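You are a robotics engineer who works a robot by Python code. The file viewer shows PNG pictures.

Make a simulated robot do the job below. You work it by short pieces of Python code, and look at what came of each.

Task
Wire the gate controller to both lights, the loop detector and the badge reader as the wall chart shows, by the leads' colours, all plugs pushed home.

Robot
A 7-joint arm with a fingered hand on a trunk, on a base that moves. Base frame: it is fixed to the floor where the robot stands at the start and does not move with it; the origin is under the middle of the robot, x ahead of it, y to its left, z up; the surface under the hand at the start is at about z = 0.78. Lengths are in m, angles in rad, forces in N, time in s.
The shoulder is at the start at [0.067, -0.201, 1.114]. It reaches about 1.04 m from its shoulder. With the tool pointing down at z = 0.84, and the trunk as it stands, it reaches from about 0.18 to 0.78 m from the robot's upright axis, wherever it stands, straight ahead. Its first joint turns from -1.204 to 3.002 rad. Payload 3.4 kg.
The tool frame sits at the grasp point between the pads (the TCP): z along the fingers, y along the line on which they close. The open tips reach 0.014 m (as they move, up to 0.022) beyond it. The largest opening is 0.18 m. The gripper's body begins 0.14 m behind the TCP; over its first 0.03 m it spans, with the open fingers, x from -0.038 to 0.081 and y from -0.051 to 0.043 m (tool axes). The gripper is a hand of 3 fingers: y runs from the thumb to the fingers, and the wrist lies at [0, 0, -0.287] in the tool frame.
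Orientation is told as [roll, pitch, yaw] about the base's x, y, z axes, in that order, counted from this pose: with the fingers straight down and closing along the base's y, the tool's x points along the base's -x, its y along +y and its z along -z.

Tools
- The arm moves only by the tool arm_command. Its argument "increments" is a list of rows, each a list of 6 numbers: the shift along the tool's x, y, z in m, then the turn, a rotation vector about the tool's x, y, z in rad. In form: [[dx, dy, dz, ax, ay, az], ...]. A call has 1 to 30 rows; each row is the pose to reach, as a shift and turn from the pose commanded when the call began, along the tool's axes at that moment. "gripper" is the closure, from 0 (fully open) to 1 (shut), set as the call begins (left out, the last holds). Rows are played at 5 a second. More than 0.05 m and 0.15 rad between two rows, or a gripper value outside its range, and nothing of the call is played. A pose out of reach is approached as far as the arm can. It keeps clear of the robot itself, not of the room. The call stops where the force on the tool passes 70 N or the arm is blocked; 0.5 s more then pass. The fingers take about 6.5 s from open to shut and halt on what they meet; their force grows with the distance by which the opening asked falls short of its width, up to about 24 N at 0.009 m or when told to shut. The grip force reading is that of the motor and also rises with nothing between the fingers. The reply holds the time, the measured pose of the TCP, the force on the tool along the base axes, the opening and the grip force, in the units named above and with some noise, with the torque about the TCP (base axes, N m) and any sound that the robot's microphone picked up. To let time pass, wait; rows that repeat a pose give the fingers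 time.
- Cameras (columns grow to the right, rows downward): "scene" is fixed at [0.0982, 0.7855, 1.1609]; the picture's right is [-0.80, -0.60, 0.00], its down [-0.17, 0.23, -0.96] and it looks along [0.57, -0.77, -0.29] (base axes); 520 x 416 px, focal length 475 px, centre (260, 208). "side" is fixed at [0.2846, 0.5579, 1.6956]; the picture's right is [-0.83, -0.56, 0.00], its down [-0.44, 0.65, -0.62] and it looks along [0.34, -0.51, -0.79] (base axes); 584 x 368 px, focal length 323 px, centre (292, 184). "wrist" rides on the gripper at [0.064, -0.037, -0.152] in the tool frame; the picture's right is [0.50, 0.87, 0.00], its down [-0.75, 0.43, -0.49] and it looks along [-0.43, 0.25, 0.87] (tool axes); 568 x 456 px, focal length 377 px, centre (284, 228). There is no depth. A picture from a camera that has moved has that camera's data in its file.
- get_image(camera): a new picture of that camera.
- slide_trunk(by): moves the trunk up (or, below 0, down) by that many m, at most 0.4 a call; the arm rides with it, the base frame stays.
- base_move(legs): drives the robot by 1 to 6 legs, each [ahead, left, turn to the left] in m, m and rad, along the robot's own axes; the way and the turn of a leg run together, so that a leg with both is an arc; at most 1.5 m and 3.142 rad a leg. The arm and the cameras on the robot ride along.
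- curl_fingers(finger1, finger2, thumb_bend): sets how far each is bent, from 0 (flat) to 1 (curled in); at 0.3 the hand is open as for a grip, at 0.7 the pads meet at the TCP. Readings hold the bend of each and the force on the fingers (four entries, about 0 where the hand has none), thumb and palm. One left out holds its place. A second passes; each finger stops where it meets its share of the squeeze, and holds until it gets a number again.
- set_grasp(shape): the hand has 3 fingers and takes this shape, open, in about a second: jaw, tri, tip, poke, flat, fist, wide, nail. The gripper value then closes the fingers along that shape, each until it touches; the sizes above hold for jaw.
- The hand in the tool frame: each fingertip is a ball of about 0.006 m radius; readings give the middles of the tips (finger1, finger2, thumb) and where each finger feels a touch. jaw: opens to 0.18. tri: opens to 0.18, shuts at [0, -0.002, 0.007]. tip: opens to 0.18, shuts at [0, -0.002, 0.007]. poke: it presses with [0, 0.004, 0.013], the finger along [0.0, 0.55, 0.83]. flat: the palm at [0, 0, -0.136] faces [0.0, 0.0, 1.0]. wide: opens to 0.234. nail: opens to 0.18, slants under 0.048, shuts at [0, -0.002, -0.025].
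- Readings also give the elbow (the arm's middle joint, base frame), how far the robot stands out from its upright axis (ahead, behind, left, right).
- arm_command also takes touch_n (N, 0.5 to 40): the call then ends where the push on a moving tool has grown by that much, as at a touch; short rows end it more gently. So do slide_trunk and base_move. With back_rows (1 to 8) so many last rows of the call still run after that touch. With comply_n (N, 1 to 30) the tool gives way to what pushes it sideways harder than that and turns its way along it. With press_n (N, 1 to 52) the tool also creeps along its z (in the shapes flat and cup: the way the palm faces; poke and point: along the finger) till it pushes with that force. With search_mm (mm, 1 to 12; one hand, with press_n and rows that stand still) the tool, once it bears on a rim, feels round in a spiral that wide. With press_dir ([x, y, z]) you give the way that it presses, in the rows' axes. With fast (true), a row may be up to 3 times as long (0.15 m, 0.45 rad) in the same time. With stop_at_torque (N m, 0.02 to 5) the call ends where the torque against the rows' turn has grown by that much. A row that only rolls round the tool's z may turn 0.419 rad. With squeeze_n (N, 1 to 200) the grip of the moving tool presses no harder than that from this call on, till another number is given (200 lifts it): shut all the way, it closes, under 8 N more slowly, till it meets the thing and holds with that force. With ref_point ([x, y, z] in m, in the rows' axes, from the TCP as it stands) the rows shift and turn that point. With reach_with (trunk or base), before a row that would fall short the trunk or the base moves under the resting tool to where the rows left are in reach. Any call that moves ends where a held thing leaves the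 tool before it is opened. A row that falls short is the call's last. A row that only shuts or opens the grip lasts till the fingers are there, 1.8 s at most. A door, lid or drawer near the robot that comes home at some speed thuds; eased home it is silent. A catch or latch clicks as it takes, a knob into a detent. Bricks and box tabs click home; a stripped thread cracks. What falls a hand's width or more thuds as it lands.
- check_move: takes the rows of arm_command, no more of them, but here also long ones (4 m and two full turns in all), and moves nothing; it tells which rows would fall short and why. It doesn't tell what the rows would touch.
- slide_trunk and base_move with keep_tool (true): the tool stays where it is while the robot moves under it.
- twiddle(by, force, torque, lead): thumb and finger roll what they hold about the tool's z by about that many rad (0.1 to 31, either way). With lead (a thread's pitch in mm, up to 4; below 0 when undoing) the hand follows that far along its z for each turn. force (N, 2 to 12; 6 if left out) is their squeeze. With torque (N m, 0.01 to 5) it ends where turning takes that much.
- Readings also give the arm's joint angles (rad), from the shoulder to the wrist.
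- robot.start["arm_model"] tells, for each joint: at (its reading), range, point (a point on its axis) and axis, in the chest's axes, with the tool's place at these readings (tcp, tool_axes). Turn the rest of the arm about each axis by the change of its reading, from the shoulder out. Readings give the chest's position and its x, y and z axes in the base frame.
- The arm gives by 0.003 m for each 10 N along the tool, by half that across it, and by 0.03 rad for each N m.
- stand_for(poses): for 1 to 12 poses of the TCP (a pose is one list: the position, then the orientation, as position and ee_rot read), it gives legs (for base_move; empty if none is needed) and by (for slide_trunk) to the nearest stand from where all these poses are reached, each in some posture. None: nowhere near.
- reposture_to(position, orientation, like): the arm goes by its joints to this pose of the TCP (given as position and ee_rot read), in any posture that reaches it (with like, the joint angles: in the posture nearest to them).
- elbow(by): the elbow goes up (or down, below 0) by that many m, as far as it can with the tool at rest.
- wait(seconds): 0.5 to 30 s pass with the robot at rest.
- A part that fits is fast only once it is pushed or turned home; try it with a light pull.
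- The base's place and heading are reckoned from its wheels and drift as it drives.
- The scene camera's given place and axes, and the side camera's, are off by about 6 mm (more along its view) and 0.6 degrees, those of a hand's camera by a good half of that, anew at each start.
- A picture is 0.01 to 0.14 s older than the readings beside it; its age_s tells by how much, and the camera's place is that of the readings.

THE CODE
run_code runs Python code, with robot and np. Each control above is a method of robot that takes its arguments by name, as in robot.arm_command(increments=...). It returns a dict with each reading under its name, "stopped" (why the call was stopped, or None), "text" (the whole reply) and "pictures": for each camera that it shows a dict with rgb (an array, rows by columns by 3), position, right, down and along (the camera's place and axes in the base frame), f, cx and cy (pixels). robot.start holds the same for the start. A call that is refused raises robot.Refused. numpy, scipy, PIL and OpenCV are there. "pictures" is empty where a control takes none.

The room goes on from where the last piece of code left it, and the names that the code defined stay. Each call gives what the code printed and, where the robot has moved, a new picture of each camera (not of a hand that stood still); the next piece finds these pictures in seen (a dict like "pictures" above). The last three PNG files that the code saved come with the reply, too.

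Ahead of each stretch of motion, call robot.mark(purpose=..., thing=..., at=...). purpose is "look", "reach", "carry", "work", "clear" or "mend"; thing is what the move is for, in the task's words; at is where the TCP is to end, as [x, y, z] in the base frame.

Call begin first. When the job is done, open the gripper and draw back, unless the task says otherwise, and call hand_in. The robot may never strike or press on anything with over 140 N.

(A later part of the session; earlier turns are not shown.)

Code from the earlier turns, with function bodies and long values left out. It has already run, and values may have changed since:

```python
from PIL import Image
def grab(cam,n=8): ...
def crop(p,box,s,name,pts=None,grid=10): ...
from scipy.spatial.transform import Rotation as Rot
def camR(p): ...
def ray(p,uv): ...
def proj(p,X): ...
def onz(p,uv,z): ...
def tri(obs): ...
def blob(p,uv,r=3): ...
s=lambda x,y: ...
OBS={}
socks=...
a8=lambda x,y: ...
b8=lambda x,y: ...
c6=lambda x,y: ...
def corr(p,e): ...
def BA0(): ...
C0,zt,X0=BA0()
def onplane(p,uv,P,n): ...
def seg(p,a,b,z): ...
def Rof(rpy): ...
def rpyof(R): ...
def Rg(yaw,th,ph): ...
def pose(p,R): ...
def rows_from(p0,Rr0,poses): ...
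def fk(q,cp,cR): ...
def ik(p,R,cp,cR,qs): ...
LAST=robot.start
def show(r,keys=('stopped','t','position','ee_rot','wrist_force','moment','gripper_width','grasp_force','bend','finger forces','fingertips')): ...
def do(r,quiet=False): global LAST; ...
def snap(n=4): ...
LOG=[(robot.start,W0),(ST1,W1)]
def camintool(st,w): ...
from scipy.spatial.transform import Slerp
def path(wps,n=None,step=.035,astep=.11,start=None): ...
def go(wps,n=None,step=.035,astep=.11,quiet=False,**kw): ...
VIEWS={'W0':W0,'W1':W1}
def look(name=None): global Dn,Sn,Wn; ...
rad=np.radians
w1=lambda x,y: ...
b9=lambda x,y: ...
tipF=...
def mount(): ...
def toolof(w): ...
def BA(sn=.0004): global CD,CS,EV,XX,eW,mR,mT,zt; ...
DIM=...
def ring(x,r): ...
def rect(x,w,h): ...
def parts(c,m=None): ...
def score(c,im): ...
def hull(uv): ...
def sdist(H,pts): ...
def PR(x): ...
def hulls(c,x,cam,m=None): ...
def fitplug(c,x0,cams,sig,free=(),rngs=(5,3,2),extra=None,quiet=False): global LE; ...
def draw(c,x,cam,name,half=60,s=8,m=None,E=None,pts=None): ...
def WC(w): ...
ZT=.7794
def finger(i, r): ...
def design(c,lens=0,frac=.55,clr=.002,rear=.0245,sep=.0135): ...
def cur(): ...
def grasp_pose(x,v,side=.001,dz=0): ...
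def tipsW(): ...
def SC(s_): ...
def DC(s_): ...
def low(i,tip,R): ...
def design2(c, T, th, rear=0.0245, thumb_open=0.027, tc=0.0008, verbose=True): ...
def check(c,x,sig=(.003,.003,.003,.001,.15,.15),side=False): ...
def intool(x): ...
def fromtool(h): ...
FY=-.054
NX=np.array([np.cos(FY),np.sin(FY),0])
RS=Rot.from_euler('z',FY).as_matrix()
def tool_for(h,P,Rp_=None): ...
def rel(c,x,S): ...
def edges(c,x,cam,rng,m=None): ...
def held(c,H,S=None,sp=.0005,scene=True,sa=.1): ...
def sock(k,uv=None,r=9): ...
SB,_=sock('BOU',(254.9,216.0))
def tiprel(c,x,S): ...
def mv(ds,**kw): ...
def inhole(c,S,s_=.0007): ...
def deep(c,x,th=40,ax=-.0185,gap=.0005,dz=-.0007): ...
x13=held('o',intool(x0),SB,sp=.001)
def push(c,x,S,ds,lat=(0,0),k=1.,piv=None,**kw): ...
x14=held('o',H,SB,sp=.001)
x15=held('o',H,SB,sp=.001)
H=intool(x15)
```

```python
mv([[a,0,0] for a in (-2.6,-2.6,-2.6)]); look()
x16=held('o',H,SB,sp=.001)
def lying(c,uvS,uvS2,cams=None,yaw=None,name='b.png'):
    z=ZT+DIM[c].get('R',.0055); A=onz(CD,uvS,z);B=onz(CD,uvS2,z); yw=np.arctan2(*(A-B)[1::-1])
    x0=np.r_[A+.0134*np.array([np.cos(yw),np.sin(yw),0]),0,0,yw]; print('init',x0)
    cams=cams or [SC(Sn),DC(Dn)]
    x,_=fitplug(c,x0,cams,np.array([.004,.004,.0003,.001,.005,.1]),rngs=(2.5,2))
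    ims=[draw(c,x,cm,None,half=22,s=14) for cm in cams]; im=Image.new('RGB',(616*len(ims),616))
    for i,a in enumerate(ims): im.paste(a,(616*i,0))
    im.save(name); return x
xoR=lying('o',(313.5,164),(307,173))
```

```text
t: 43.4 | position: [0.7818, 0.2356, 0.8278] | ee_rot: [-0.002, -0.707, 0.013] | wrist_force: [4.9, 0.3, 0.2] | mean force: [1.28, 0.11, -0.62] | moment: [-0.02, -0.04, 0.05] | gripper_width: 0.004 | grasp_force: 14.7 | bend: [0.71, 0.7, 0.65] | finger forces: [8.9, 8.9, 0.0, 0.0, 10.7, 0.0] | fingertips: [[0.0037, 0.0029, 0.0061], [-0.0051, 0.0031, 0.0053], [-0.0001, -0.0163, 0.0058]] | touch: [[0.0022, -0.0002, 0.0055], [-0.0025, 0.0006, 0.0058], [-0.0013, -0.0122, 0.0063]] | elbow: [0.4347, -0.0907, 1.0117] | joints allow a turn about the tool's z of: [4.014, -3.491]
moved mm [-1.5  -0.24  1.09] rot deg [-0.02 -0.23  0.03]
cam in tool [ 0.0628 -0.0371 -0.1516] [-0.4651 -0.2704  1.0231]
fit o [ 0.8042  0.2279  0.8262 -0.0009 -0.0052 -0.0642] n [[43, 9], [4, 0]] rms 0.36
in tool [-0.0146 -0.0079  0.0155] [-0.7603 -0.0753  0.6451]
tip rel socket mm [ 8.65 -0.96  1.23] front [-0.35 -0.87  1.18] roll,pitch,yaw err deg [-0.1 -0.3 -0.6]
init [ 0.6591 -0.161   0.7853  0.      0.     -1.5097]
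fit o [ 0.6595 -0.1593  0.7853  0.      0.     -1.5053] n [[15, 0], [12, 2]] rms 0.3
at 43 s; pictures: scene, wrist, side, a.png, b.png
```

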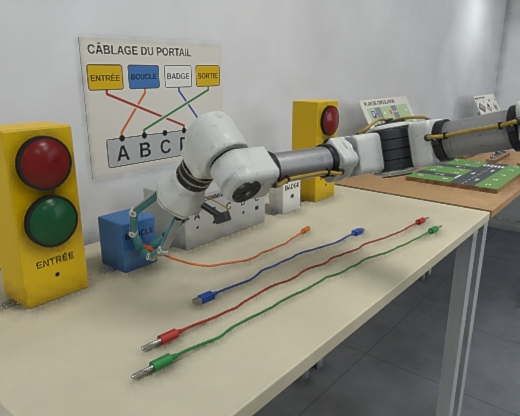

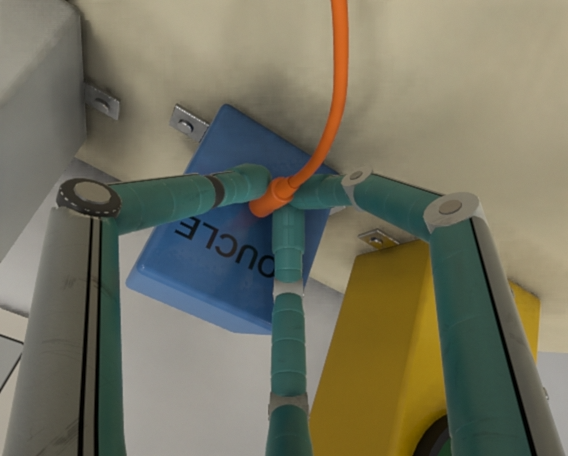

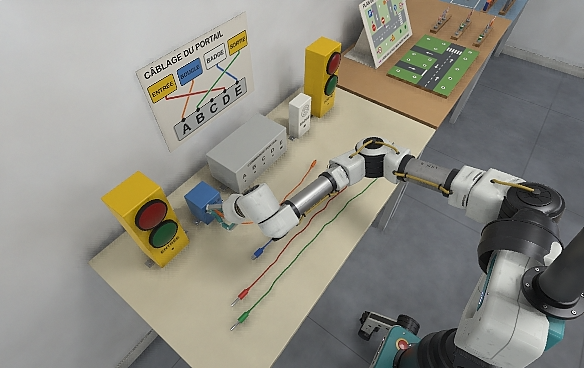

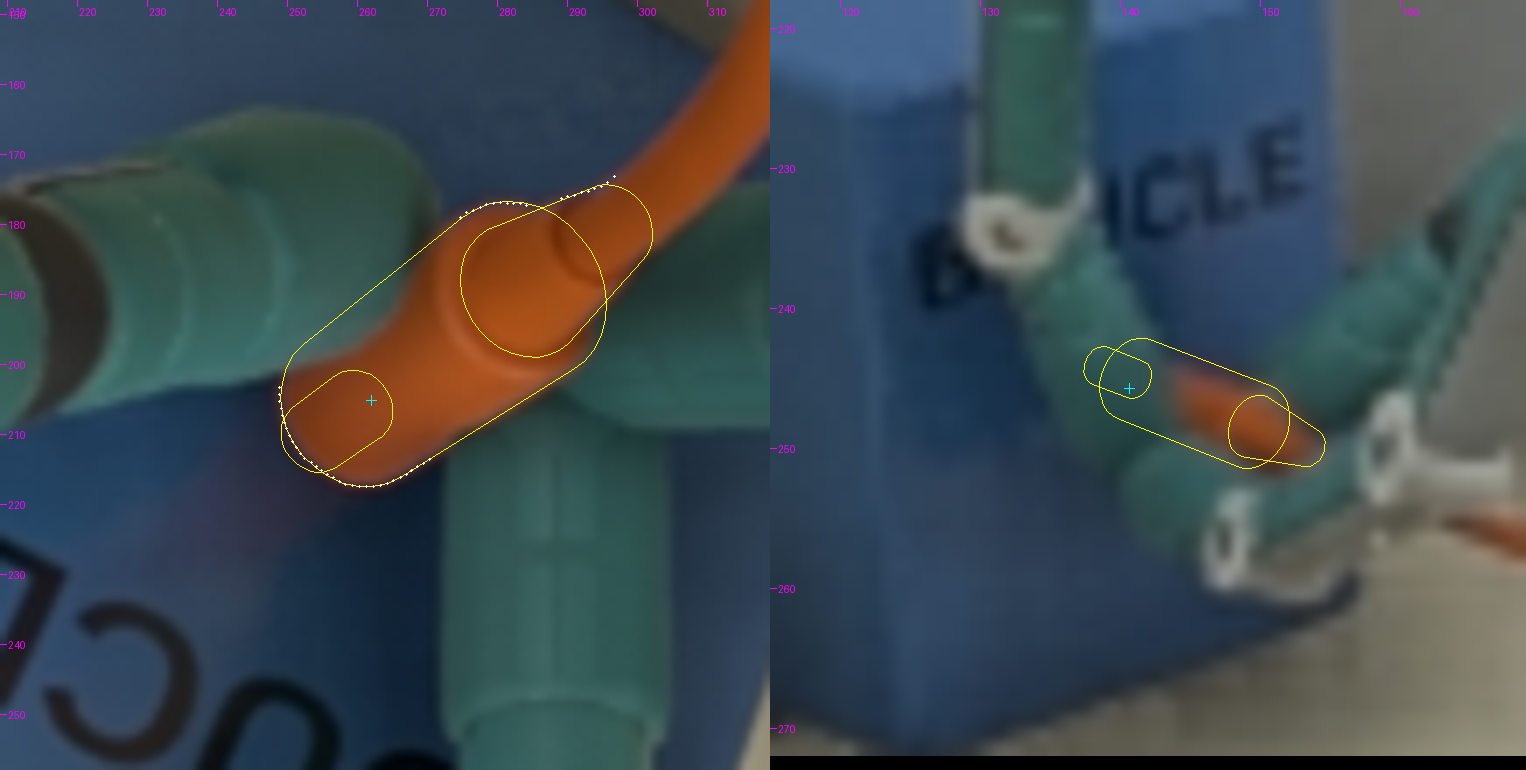

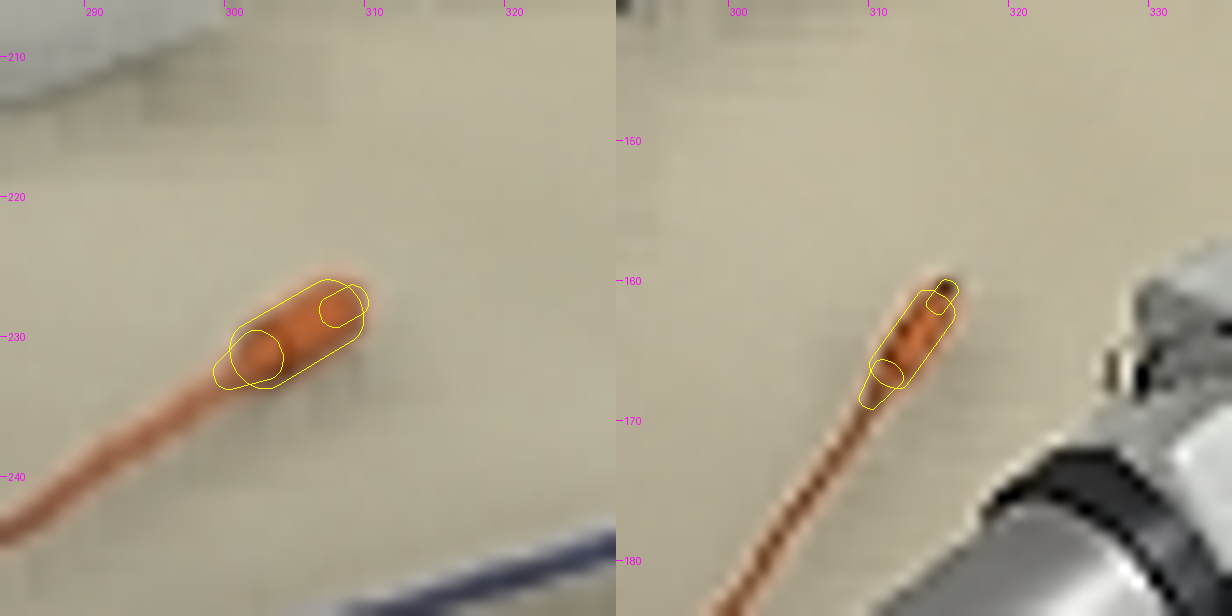

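```python
def cur():
    p,R=toolof(robot.get_image(camera='wrist')['pictures']['wrist'])
    return (p+np.array(LAST['position']))/2,Rot.from_matrix([R,Rof(LAST['ee_rot'])]).mean().as_matrix()
def look(name=None):
    global Wn,Sn,Dn
    Wn,Sn,Dn=snap(3); LOG.append((LAST,dict(Wn))); p,R=cur()
    Wn['position']=p+R@mT; Wn['right'],Wn['down'],Wn['along']=(R@mR).T
    if name: VIEWS[name]=Wn
print(mT,np.mean([camintool(*a)[0] for a in LOG],0),Rot.from_matrix(mR).as_rotvec(),Rot.from_matrix(mount()[1]).as_rotvec())
TP=[[0.0069,0.0040,0.0074],[-0.0040,0.0026,0.0063],[0,-.025,.008]]
vo=design2('o',TP,rad(26),thumb_open=.025,tc=.0009,rear=.0235)
pg,Rgp=grasp_pose(xoR,vo,side=.002)
p,R=cur()
robot.mark(purpose='clear',thing='orange plug in BOUCLE',at=list(map(float,p+RS@[-.012,.003,.025])))
do(robot.curl_fingers(finger1=.702,finger2=.71,thumb_bend=.612))
robot.mark(purpose='reach',thing='orange lead, right plug',at=list(map(float,pg)))
mid=Slerp([0,1],Rot.from_matrix([R,Rgp]))
go([(p+RS@[0,.003,.001],R),(p+RS@[-.004,.003,.012],R),(p+RS@[-.02,.002,.035],R)],n=5,squeeze_n=12); look('W5')
crop(Sn,(110,215,190,275),12,'b.png'); crop(Wn,(170,40,370,240),5,'a.png')
```

```text
[ 0.0639 -0.0372 -0.1518] [ 0.0641 -0.0371 -0.1515] [-0.4649 -0.2685  1.0235] [-0.4666 -0.2692  1.0231]
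o tcp [-21.    7.   11.5] yaw,th,ph [-6.2 26.   2.7] r3 0.0185 [[-23.5, 11.7, 2.0], [-14.4, 9.1, 7.7], [-19.5, -11.4, 3.4]] elev [10. 40. 17.]
t: 44.8 | position: [0.7808, 0.2368, 0.8268] | ee_rot: [-0.002, -0.702, 0.01] | wrist_force: [0.0, 1.9, 0.6] | mean force: [1.39, 1.37, -0.12] | moment: [-0.04, 0.01, 0.01] | gripper_width: 0.0138 | grasp_force: 1.4 | bend: [0.7, 0.71, 0.61] | finger forces: [0.1, 2.5, 0.0, 0.1, 0.0, 0.0] | fingertips: [[0.0071, 0.0032, 0.0078], [-0.0043, 0.0012, 0.0049], [0.0003, -0.025, 0.0053]] | touch: [-, [-0.0013, -0.0018, 0.0059], -] | elbow: [0.4321, -0.0904, 1.0135]
t: 47.1 | position: [0.7641, 0.2386, 0.8649] | ee_rot: [-0.004, -0.702, 0.01] | wrist_force: [0.3, 0.8, 0.6] | moment: [0.03, -0.04, -0.01] | gripper_width: 0.0159 | grasp_force: 0.0 | bend: [0.69, 0.71, 0.61] | finger forces: [0.1, 0.1, 0.0, 0.0, 0.0, 0.0] | fingertips: [[0.0067, 0.0041, 0.0085], [-0.0042, 0.0013, 0.0057], [-0.0007, -0.0265, 0.007]] | elbow: [0.4377, -0.0943, 1.0241] | joints allow a turn about the tool's z of: [4.014, -3.491]
at 47 s; pictures: scene, wrist, side, b.png, a.png
```

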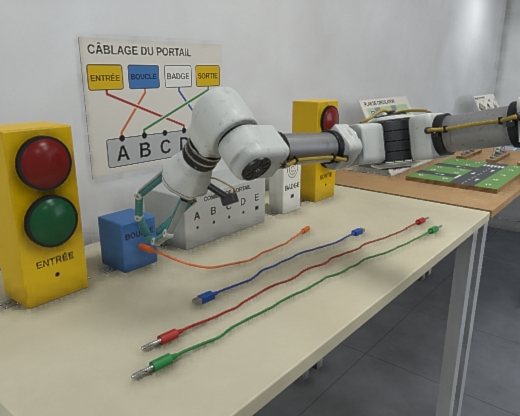

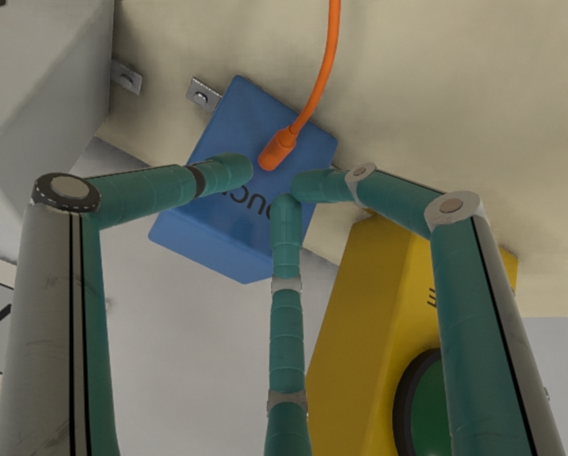

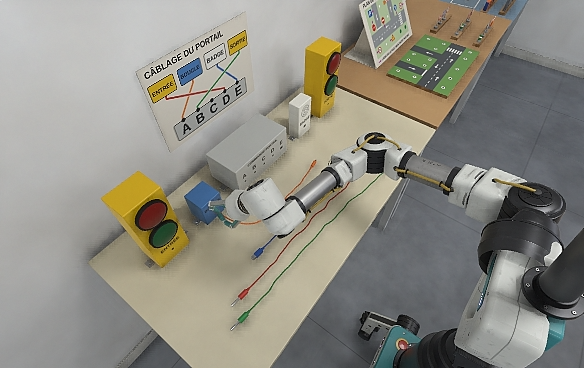

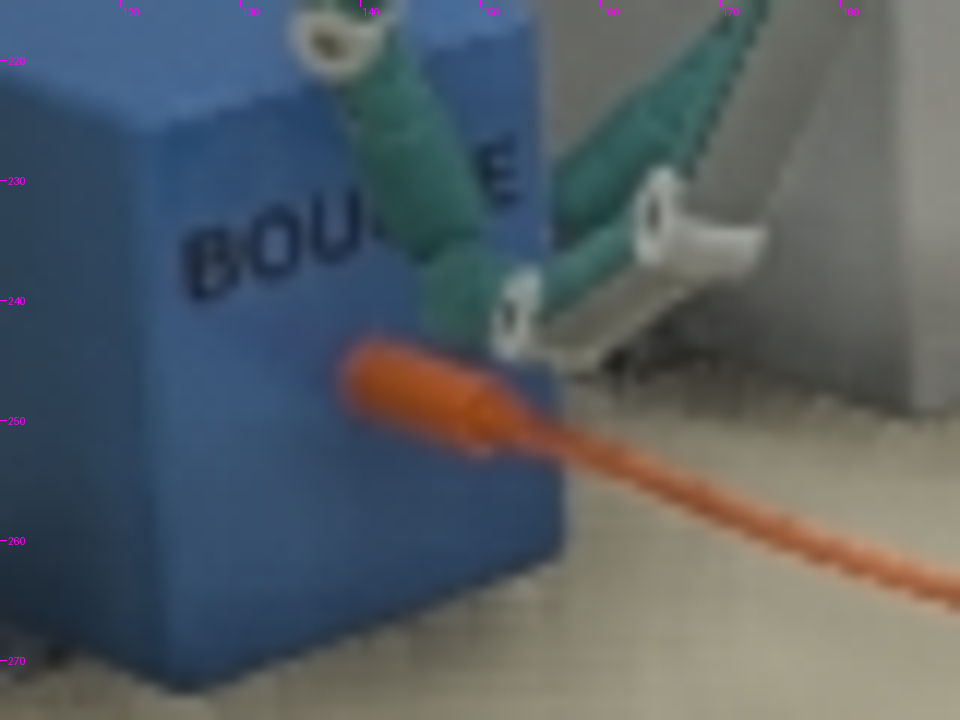

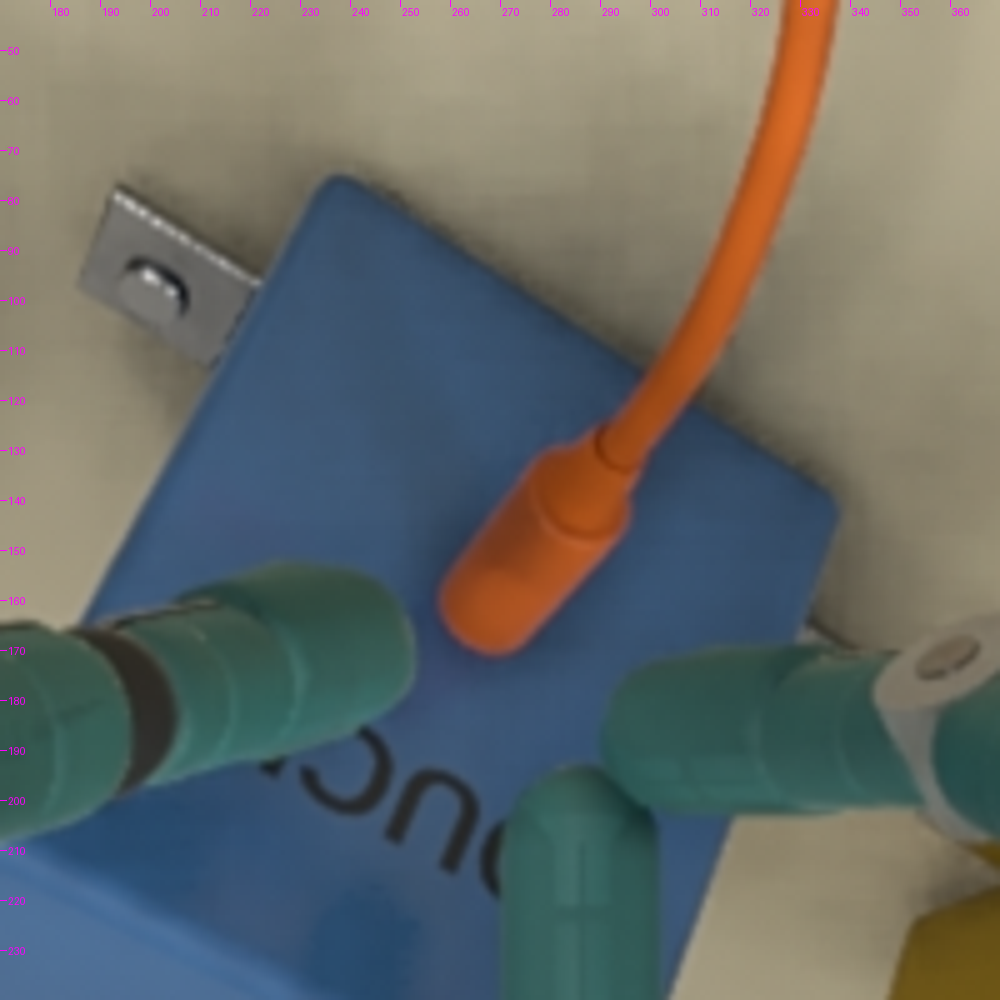

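```python
xh,_=fitplug('o',np.r_[XX['BOU'],0,0,FY],[WC(Wn),SC(Sn)],np.array([.003,.003,.003,.001,.1,.1])); rel('o',xh,XX['BOU'])
def sl(Ra,Rb,t): return Slerp([0,1],Rot.from_matrix([Ra,Rb]))(t).as_matrix()
def goc(wps,**kw):
    rows=path(wps,kw.pop('n',None),kw.pop('step',.035),kw.pop('astep',.11)); t=robot.check_move(increments=rows)['text'].split('\n')[0]
    if not t.startswith('every'): print('NOT MOVED:',t); return None
    return do(robot.arm_command(increments=rows,**kw))
p,R=cur()
goc([(np.array([.71,.12,.875]),sl(R,Rgp,.3)),(pg+[0,.02,.04],sl(R,Rgp,.95)),(pg+[0,0,.014],Rgp)]); look('W6')
def ontable(c,x,rngs=(10,5,3,2),sxy=.004):
    x=np.array(x); x[2]=ZT+DIM[c].get('R',.0055); x[3:5]=0
    x,_=fitplug(c,x,[WC(Wn)],np.array([sxy,sxy,.0003,.001,.004,.15]),rngs=rngs); a=draw(c,x,WC(Wn),None,E=LE[0],pts=tipsW(),half=55,s=7); b=draw(c,x,SC(Sn),None,half=27,s=14,pts=tipsW())
    im=Image.new('RGB',(a.width+b.width,a.height)); im.paste(a,(0,0)); im.paste(b,(a.width,0)); im.save('a.png')
    print('tips in plug',((tipsW()-x[:3])@PR(x)*1000).round(1).tolist()); return x
x1=ontable('o',xoR)
```

```text
fit o [ 0.8056  0.2282  0.8249  0.     -0.0466 -0.0041] n [[102, 22], [19, 4]] rms 0.41
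tip rel socket mm [10.01  0.44  1.91] front [ 1.03 -0.01  1.49] roll,pitch,yaw err deg [ 0.  -2.7  2.9]
t: 51.1 | position: [0.6682, -0.1385, 0.8117] | ee_rot: [0.053, -0.455, -1.632] | wrist_force: [-0.2, 0.1, -0.2] | moment: [0.0, 0.01, -0.04] | gripper_width: 0.0159 | grasp_force: 0.1 | bend: [0.69, 0.71, 0.61] | finger forces: [0.1, 0.0, 0.1, 0.1, 0.1, 0.0] | fingertips: [[0.0067, 0.0041, 0.0085], [-0.0042, 0.0013, 0.0057], [-0.0007, -0.0265, 0.007]] | elbow: [0.3812, -0.2512, 1.1032] | joints allow a turn about the tool's z of: [2.094, -4.014]
fit o [ 0.6629 -0.1637  0.7853 -0.     -0.0017 -1.4703] n [[110, 31]] rms 0.3
tips in plug [[-26.3, 13.4, 15.3], [-18.2, 9.1, 22.4], [-24.6, -17.9, 18.4]]
at 51 s; pictures: scene, wrist, side, a.png
```

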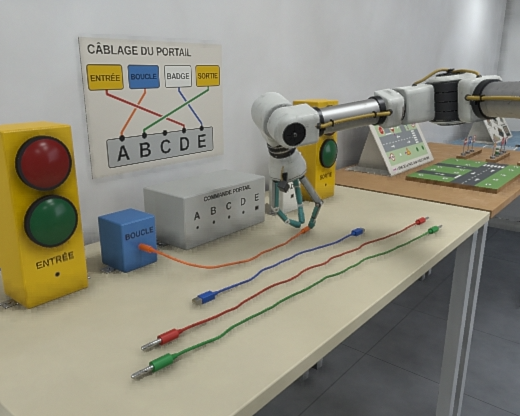

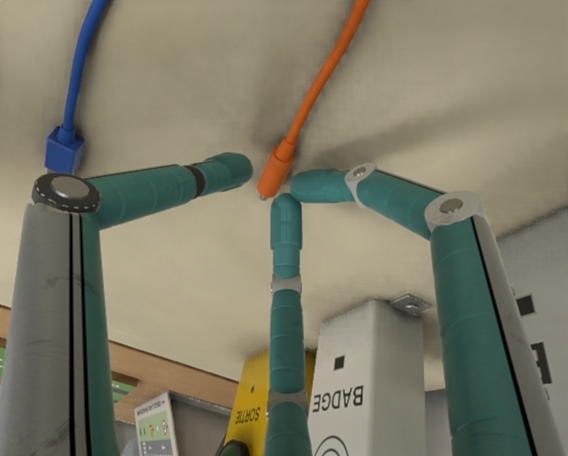

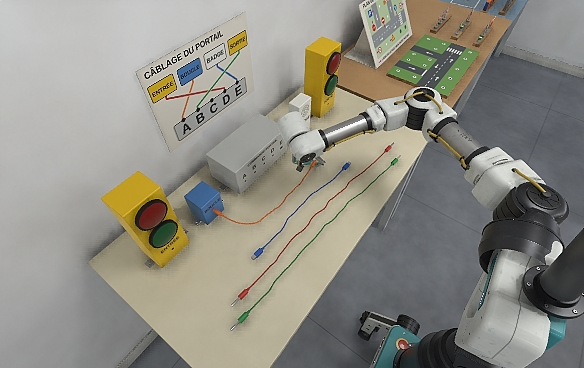

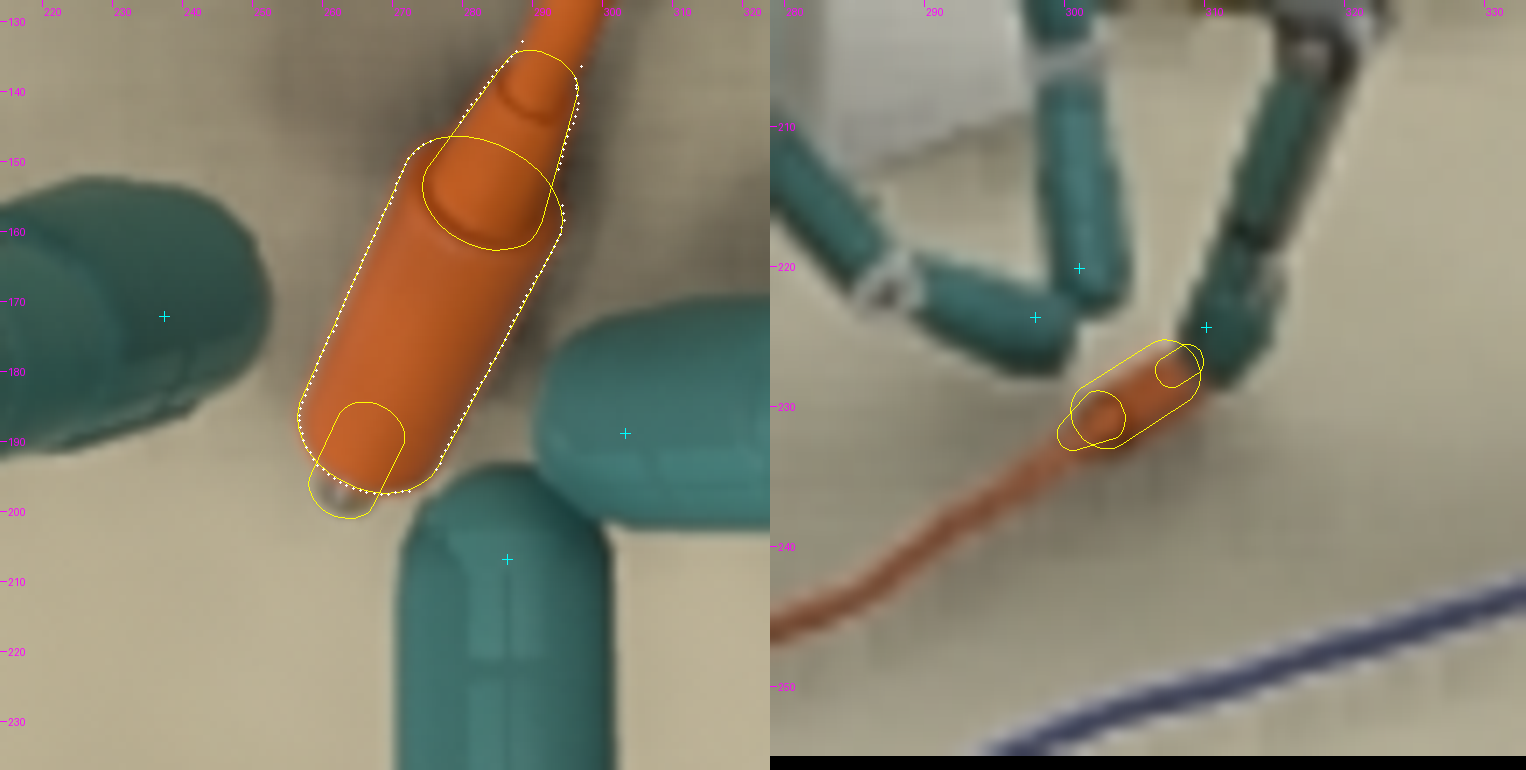

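```python
for k,uv,r_ in [('BAD',(339.5,362.5),12),('SOR',(252.5,389.5),6),('E',(526,305),17)]:
    OBS[k]['W6']=blob(Wn,uv,r_); print(k,OBS[k]['W6'],proj(WC(Wn),XX[k]))
tipF+=[('S','W6',LAST,0,(279+(1034-770)/14,201+335/14)),('S','W6',LAST,1,(279+(1090-770)/14,201+279/14))]
X0.update(XX); BA(sn=.0007)
for k in socks: print(k,XX[k])
x1=ontable('o',x1,rngs=(3,2))
```

```text
BAD [339.3809 362.9378] [337.2902 360.6906]
SOR [252.5416 389.7052] [252.6579 390.3542]
E [522.7103 306.8141] [518.1733 301.6027]
cost 69.7822656133699 324 
 [[-0.0016  0.      0.0021  0.0019 -0.0022 -0.0021]
 [ 0.0006  0.0049 -0.0013 -0.0058  0.0009  0.0001]
 [-0.0021  0.0004 -0.0018 -0.0012 -0.0004 -0.0011]] 0.7805104869114462
{'W0': array([ 0.0008,  0.0016, -0.0004, -0.0009,  0.0004, -0.0001]), 'W1': array([-0.0002, -0.0005, -0.0002,  0.0004, -0.0002, -0.0002]), 'W2': array([-0.0001,  0.0001, -0.0012, -0.    ,  0.    , -0.0001]), 'W4': array([-0.0002, -0.0004, -0.    ,  0.0001, -0.0001,  0.    ]), 'W6': array([-0.0007, -0.0013,  0.0005, -0.0003, -0.0002, -0.0005])}
ENT [0.8145 0.398  0.8236]
BOU [0.8048 0.2281 0.8237]
A [0.7965 0.0786 0.8235]
B [0.7938 0.0288 0.8236]
C [ 0.791  -0.0211  0.8236]
D [ 0.7884 -0.0709  0.8234]
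E [ 0.7856 -0.1205  0.824 ]
BAD [ 0.7781 -0.2711  0.8233]
SOR [ 0.7714 -0.4464  0.8217]
fit o [ 0.6626 -0.1639  0.7852 -0.     -0.0009 -1.4683] n [[112, 30]] rms 0.27
tips in plug [[-26.6, 13.6, 15.4], [-18.5, 9.3, 22.6], [-24.9, -17.7, 18.6]]
at 51 s; pictures: a.png
```

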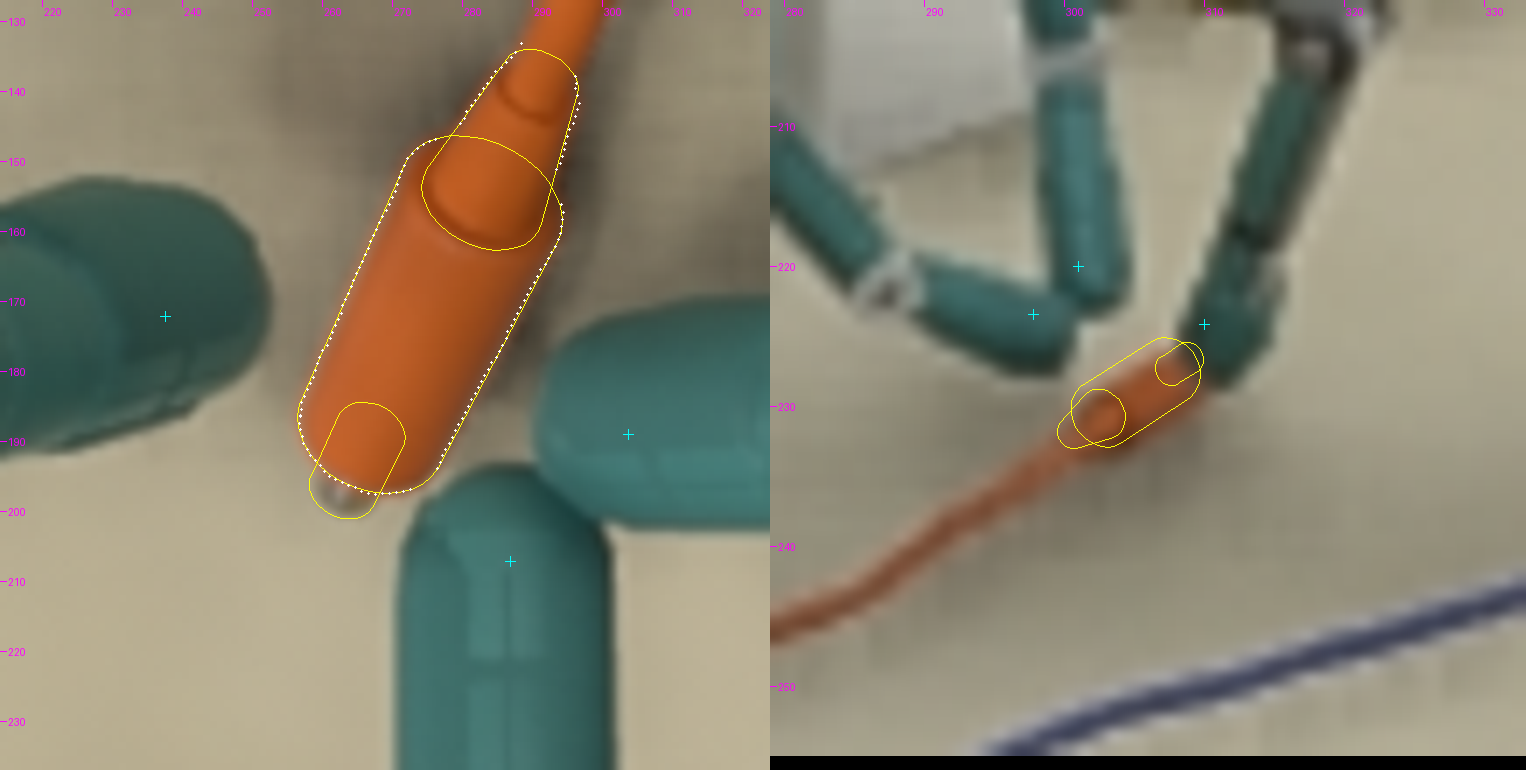

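```python
del OBS['E']['W6']; ZT=.7797
vo=np.array([-21.3,6.8,11.5,rad(-4),rad(26),rad(2.7)])
x1=ontable('o',x1,rngs=(2,))
def descend(x,v,side=.0015):
    pg,Rgp=grasp_pose(x,v,side=side); p,R=cur(); h=p[2]-pg[2]
    hs=[h*.75,h*.5,.004,.0025,.0015,.0007,0,-.0007,-.0014,-.002]
    do(robot.arm_command(increments=rows_from(p,R,[(pg+[0,0,a],Rgp) for a in hs]),touch_n=2.5)); print('tcp-pg',(cur()[0]-pg)*1000)
descend(x1,vo); look(); x2=ontable('o',x1,rngs=(5,3,2))
```

```text
fit o [ 0.6626 -0.1637  0.7854 -0.     -0.0006 -1.4688] n [[110, 30]] rms 0.27
tips in plug [[-26.3, 13.6, 15.2], [-18.3, 9.3, 22.4], [-24.7, -17.7, 18.4]]
t: 53.4 | position: [0.6683, -0.1406, 0.7961] | ee_rot: [0.05, -0.455, -1.562] | wrist_force: [-0.2, 0.3, 3.1] | moment: [0.0, 0.01, 0.0] | gripper_width: 0.0149 | grasp_force: 1.2 | bend: [0.7, 0.71, 0.61] | finger forces: [3.8, 0.0, 0.1, 0.0, 0.1, 0.0] | fingertips: [[0.0065, 0.0029, 0.0068], [-0.0038, 0.0006, 0.0063], [-0.0007, -0.0265, 0.007]] | touch: [[0.0043, 0.0004, 0.0119], -, -] | elbow: [0.3747, -0.2537, 1.0967] | joints allow a turn about the tool's z of: [2.094, -4.014]
tcp-pg [-0.1812  0.5199 -1.0009]
fit o [ 0.6615 -0.1625  0.7853  0.      0.0009 -1.4736] n [[78, 30]] rms 0.33
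tips in plug [[-23.1, 12.5, 1.8], [-14.3, 9.4, 6.6], [-18.6, -17.4, 3.4]]
at 53 s; pictures: scene, wrist, side, a.png
```

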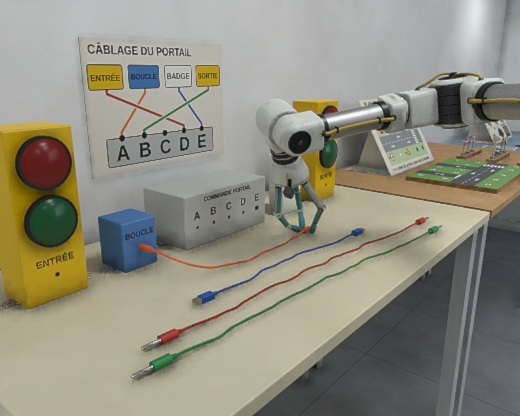

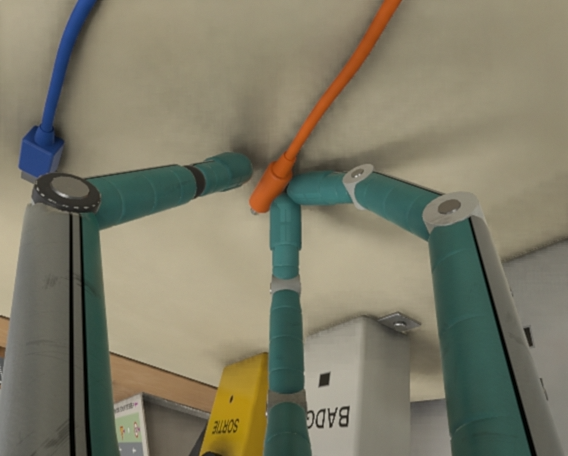

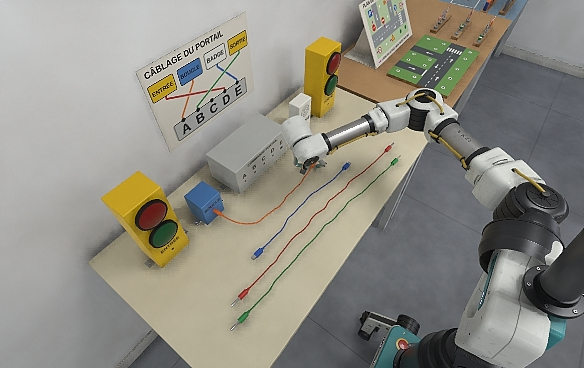

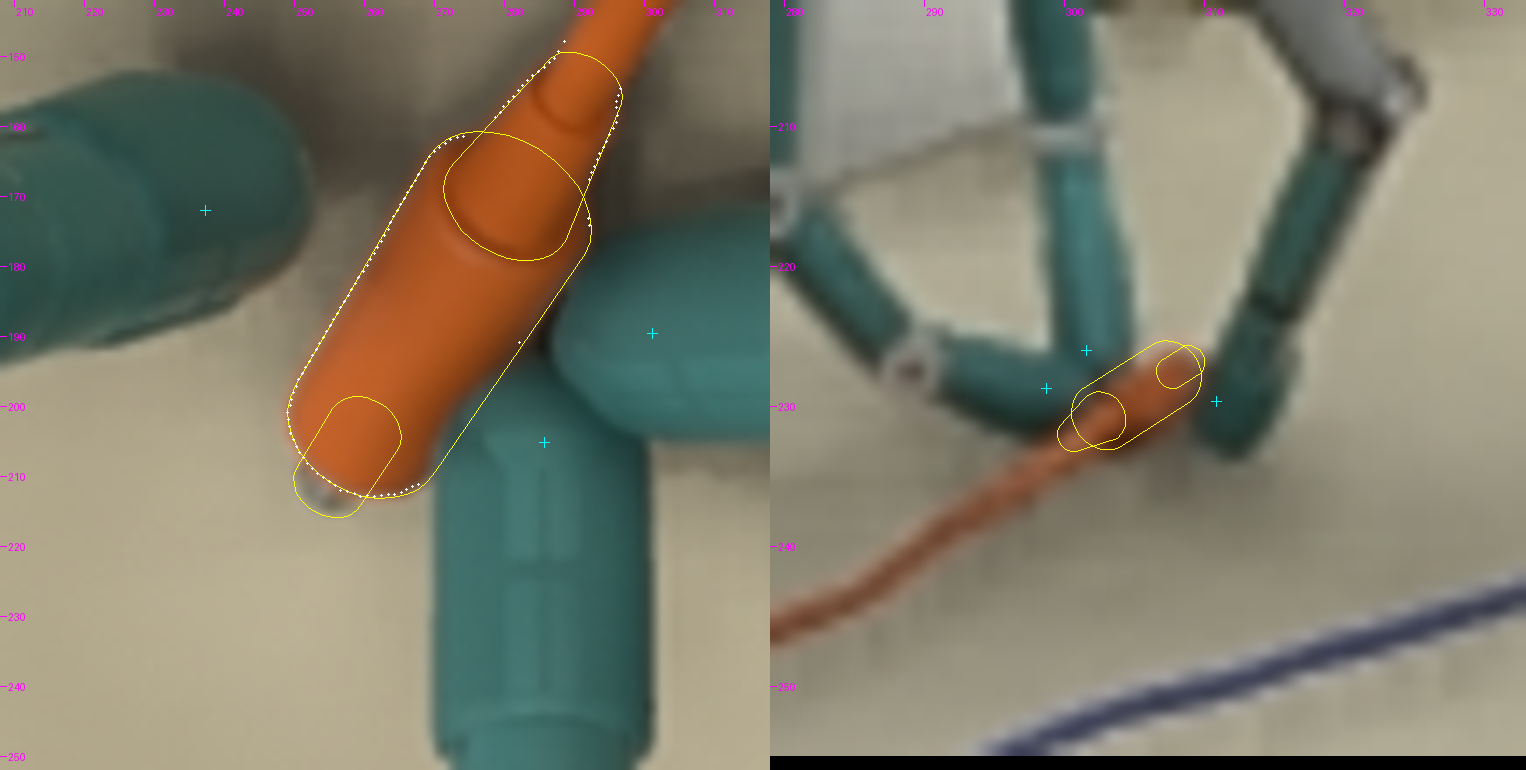

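```python
do(robot.curl_fingers(thumb_bend=.72)); do(robot.curl_fingers(finger1=.715,finger2=.73,thumb_bend=.76)); look()
x2b=x2.copy(); x2b[:3]+=PR(x2)[:,1]*.0018
x3=check('o',x2b,sig=(.002,.002,.0003,.001,.03,.1)); H=intool(x3); print(H[0],H[1][:,0])
```

```text
t: 54.3 | position: [0.6665, -0.142, 0.797] | ee_rot: [0.047, -0.454, -1.561] | wrist_force: [-1.6, -0.4, 6.0] | mean force: [-0.63, 0.4, 4.19] | moment: [-0.04, 0.12, -0.01] | gripper_width: 0.0083 | grasp_force: 2.7 | bend: [0.7, 0.71, 0.66] | finger forces: [0.0, 0.0, 0.1, 0.1, 5.6, 0.0] | fingertips: [[0.0062, 0.0032, 0.0073], [-0.0039, 0.0021, 0.0061], [-0.0006, -0.0195, 0.0087]] | touch: [-, -, [0.0029, -0.0188, 0.0152]] | elbow: [0.3747, -0.2537, 1.0967]
t: 55.4 | position: [0.6674, -0.1414, 0.7969] | ee_rot: [0.05, -0.454, -1.562] | wrist_force: [-0.3, -0.3, 3.6] | mean force: [-1.09, -0.36, 3.87] | moment: [-0.03, 0.0, 0.04] | gripper_width: 0.0061 | grasp_force: 8.6 | bend: [0.7, 0.71, 0.67] | finger forces: [0.0, 8.0, 0.0, 0.0, 8.1, 0.1] | fingertips: [[0.0058, 0.0046, 0.0067], [-0.0025, 0.0036, 0.0053], [-0.0001, -0.0153, 0.009]] | touch: [-, [-0.0036, -0.0003, 0.0099], [0.0005, -0.0132, 0.0105]] | elbow: [0.3747, -0.2537, 1.0967]
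fit o [ 0.6628 -0.1627  0.7853 -0.      0.0138 -1.5289] n [[43, 31], [2, 0]] rms 0.3
tips in plug [[-23.0, 11.0, 2.5], [-16.2, 9.7, 7.5], [-16.9, -9.0, 2.2]]
[-0.0139 -0.0062  0.0189] [-0.8922  0.0108  0.4516]
at 55 s; pictures: scene, wrist, side, a.png
```

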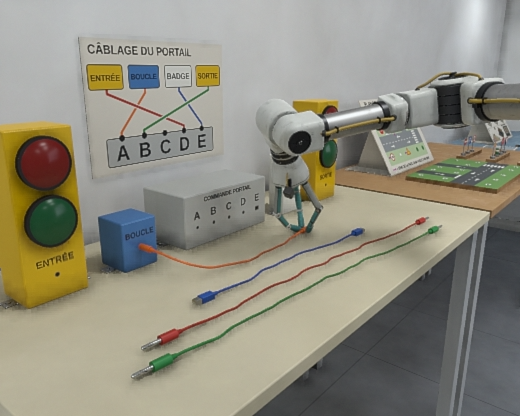

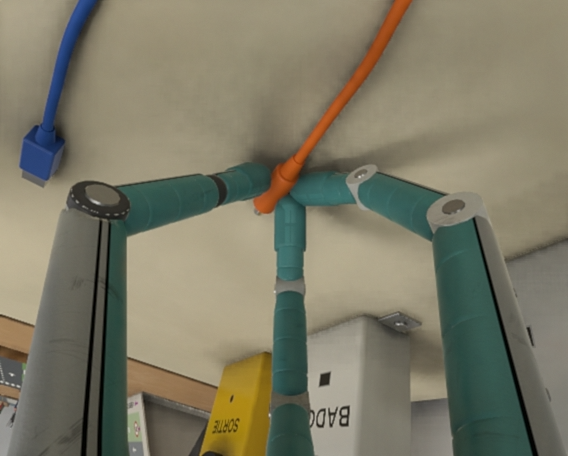

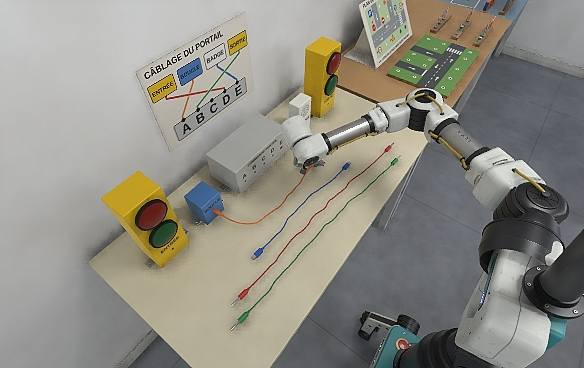

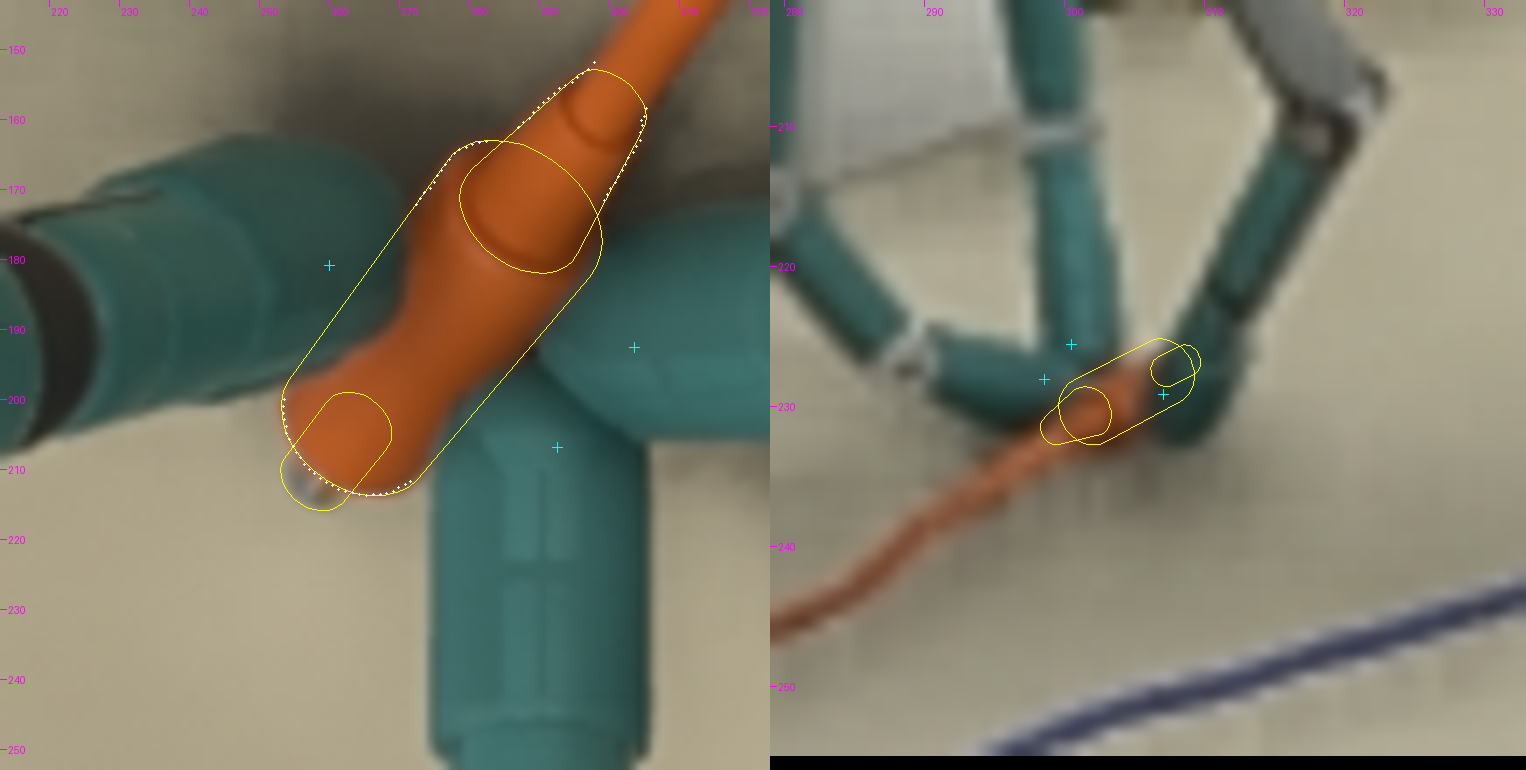

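```python
pt,Rt=tool_for(H,XX['A']-NX*.022); p,R=cur()
robot.mark(purpose='carry',thing='orange plug to A',at=list(map(float,pt)))
goc([(p+[0,0,.02],sl(R,Rt,.08)),(np.array([.70,-.09,.845]),sl(R,Rt,.55)),(pt-NX*.012+[0,-.012,.003],sl(R,Rt,.97)),(pt,Rt)],n=24,step=.02); look('W7')
SA,uv=sock('A'); OBS['A']['W7']=uv
x4=held('o',H,SA)
```

```text
t: 60.7 | position: [0.7531, 0.087, 0.8332] | ee_rot: [0.051, -0.471, -0.087] | wrist_force: [-1.0, 0.3, 0.1] | moment: [0.01, 0.0, 0.0] | gripper_width: 0.0064 | grasp_force: 6.5 | bend: [0.7, 0.71, 0.67] | finger forces: [0.0, 6.8, 0.1, 0.0, 6.3, 0.0] | fingertips: [[0.0058, 0.0046, 0.0067], [-0.0025, 0.0036, 0.0053], [-0.0001, -0.0153, 0.009]] | touch: [-, [-0.0032, 0.0003, 0.0098], [-0.0004, -0.0116, 0.0101]] | elbow: [0.4056, -0.2097, 1.1163] | joints allow a turn about the tool's z of: [4.363, -2.967]
A pred [247.1738 225.3644] seen [248.1946 226.9082] [0.7966 0.0794 0.8242] d [-0.    0.8   0.67]
fit o [ 0.7739  0.0794  0.8218 -0.0004  0.0251 -0.0843] n [[43, 31], [0, 0]] rms 0.31
in tool [-0.0136 -0.0067  0.0196] [-0.8793 -0.0222  0.4757]
tip rel socket mm [-13.7   -1.42  -2.56] front [-22.69  -1.15  -2.33] roll,pitch,yaw err deg [-0.   1.4 -1.7]
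at 61 s; pictures: scene, wrist, side, a.png
```

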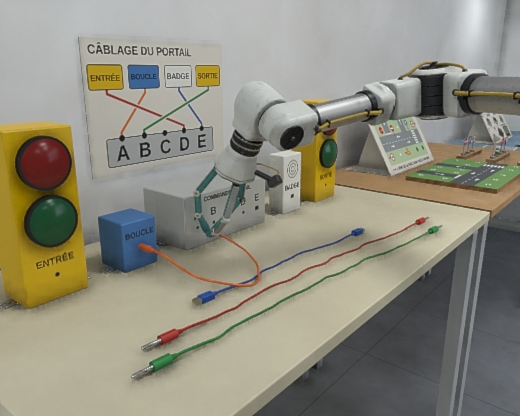

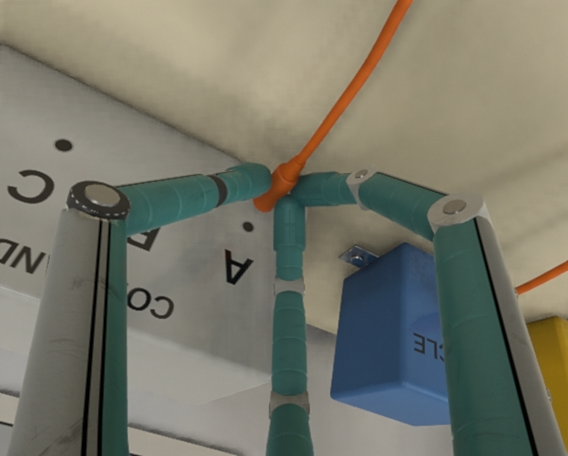

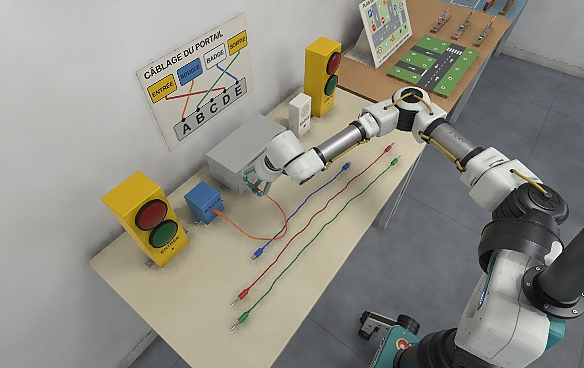

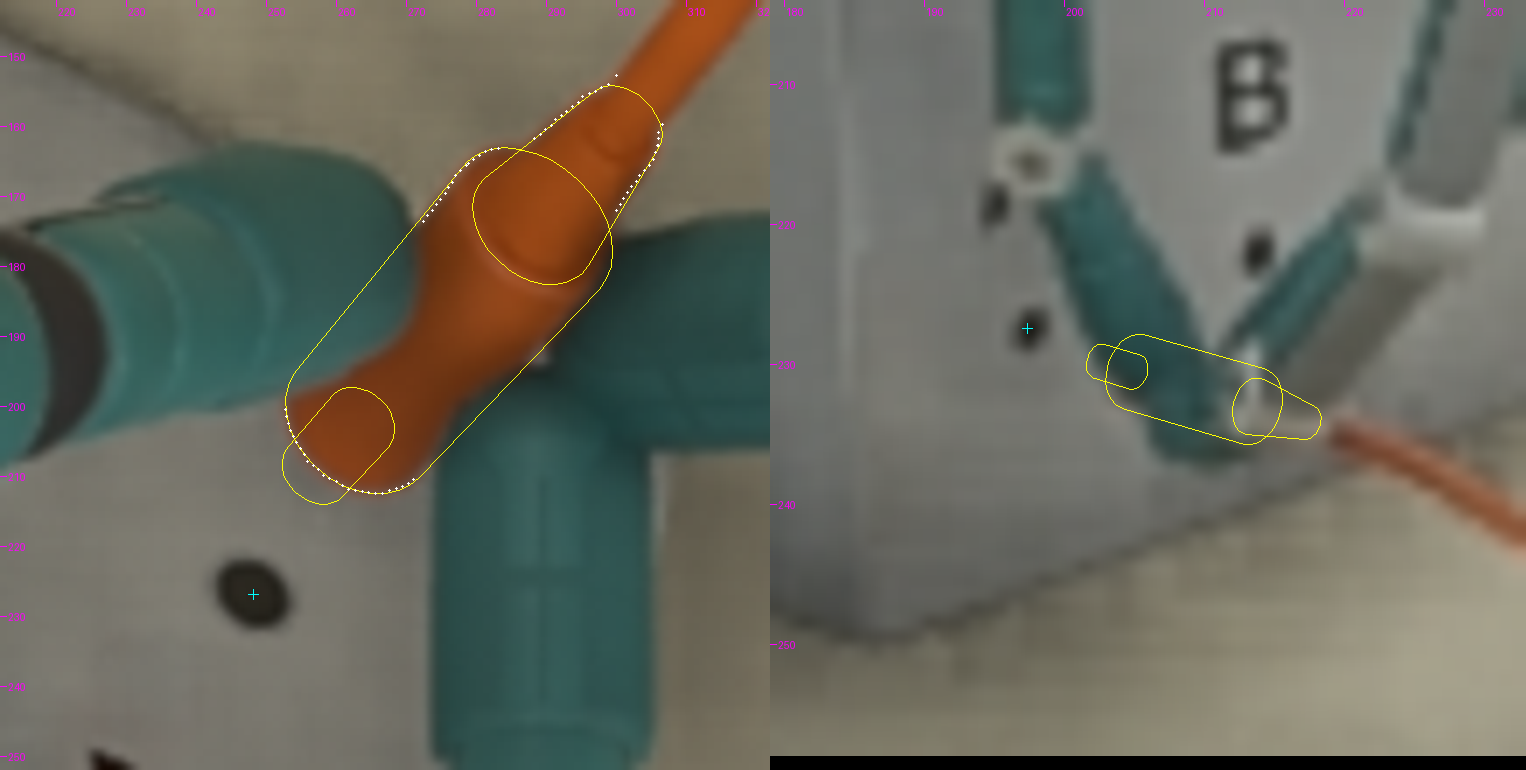

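```python
H=intool(x4)
do(robot.curl_fingers(finger1=.735)); look()
SA,uv=sock('A'); x4=held('o',H,SA)
```

```text
t: 61.6 | position: [0.7533, 0.0867, 0.8332] | ee_rot: [0.051, -0.473, -0.085] | wrist_force: [-0.2, -0.3, -0.7] | mean force: [-0.31, -0.28, -0.37] | moment: [0.01, 0.0, 0.03] | gripper_width: 0.0063 | grasp_force: 7.0 | bend: [0.7, 0.71, 0.67] | finger forces: [0.0, 7.4, 0.0, 0.0, 6.8, 0.0] | fingertips: [[0.0047, 0.0043, 0.0072], [-0.0038, 0.0011, 0.0048], [-0.0001, -0.0153, 0.009]] | touch: [-, [-0.0036, 0.0006, 0.0099], [-0.0001, -0.0121, 0.0101]] | elbow: [0.4056, -0.2097, 1.1163]
A pred [247.6911 225.3262] seen [248.7821 226.8911] [0.7966 0.0794 0.8241] d [0.   0.85 0.66]
fit o [ 0.7743  0.0788  0.8217 -0.0002  0.0293 -0.0959] n [[43, 31], [0, 0]] rms 0.34
in tool [-0.0138 -0.0071  0.0198] [-0.8766 -0.035   0.48  ]
tip rel socket mm [-13.25  -2.21  -2.75] front [-22.24  -1.83  -2.48] roll,pitch,yaw err deg [-0.   1.7 -2.4]
at 62 s; pictures: scene, wrist, side, a.png
```

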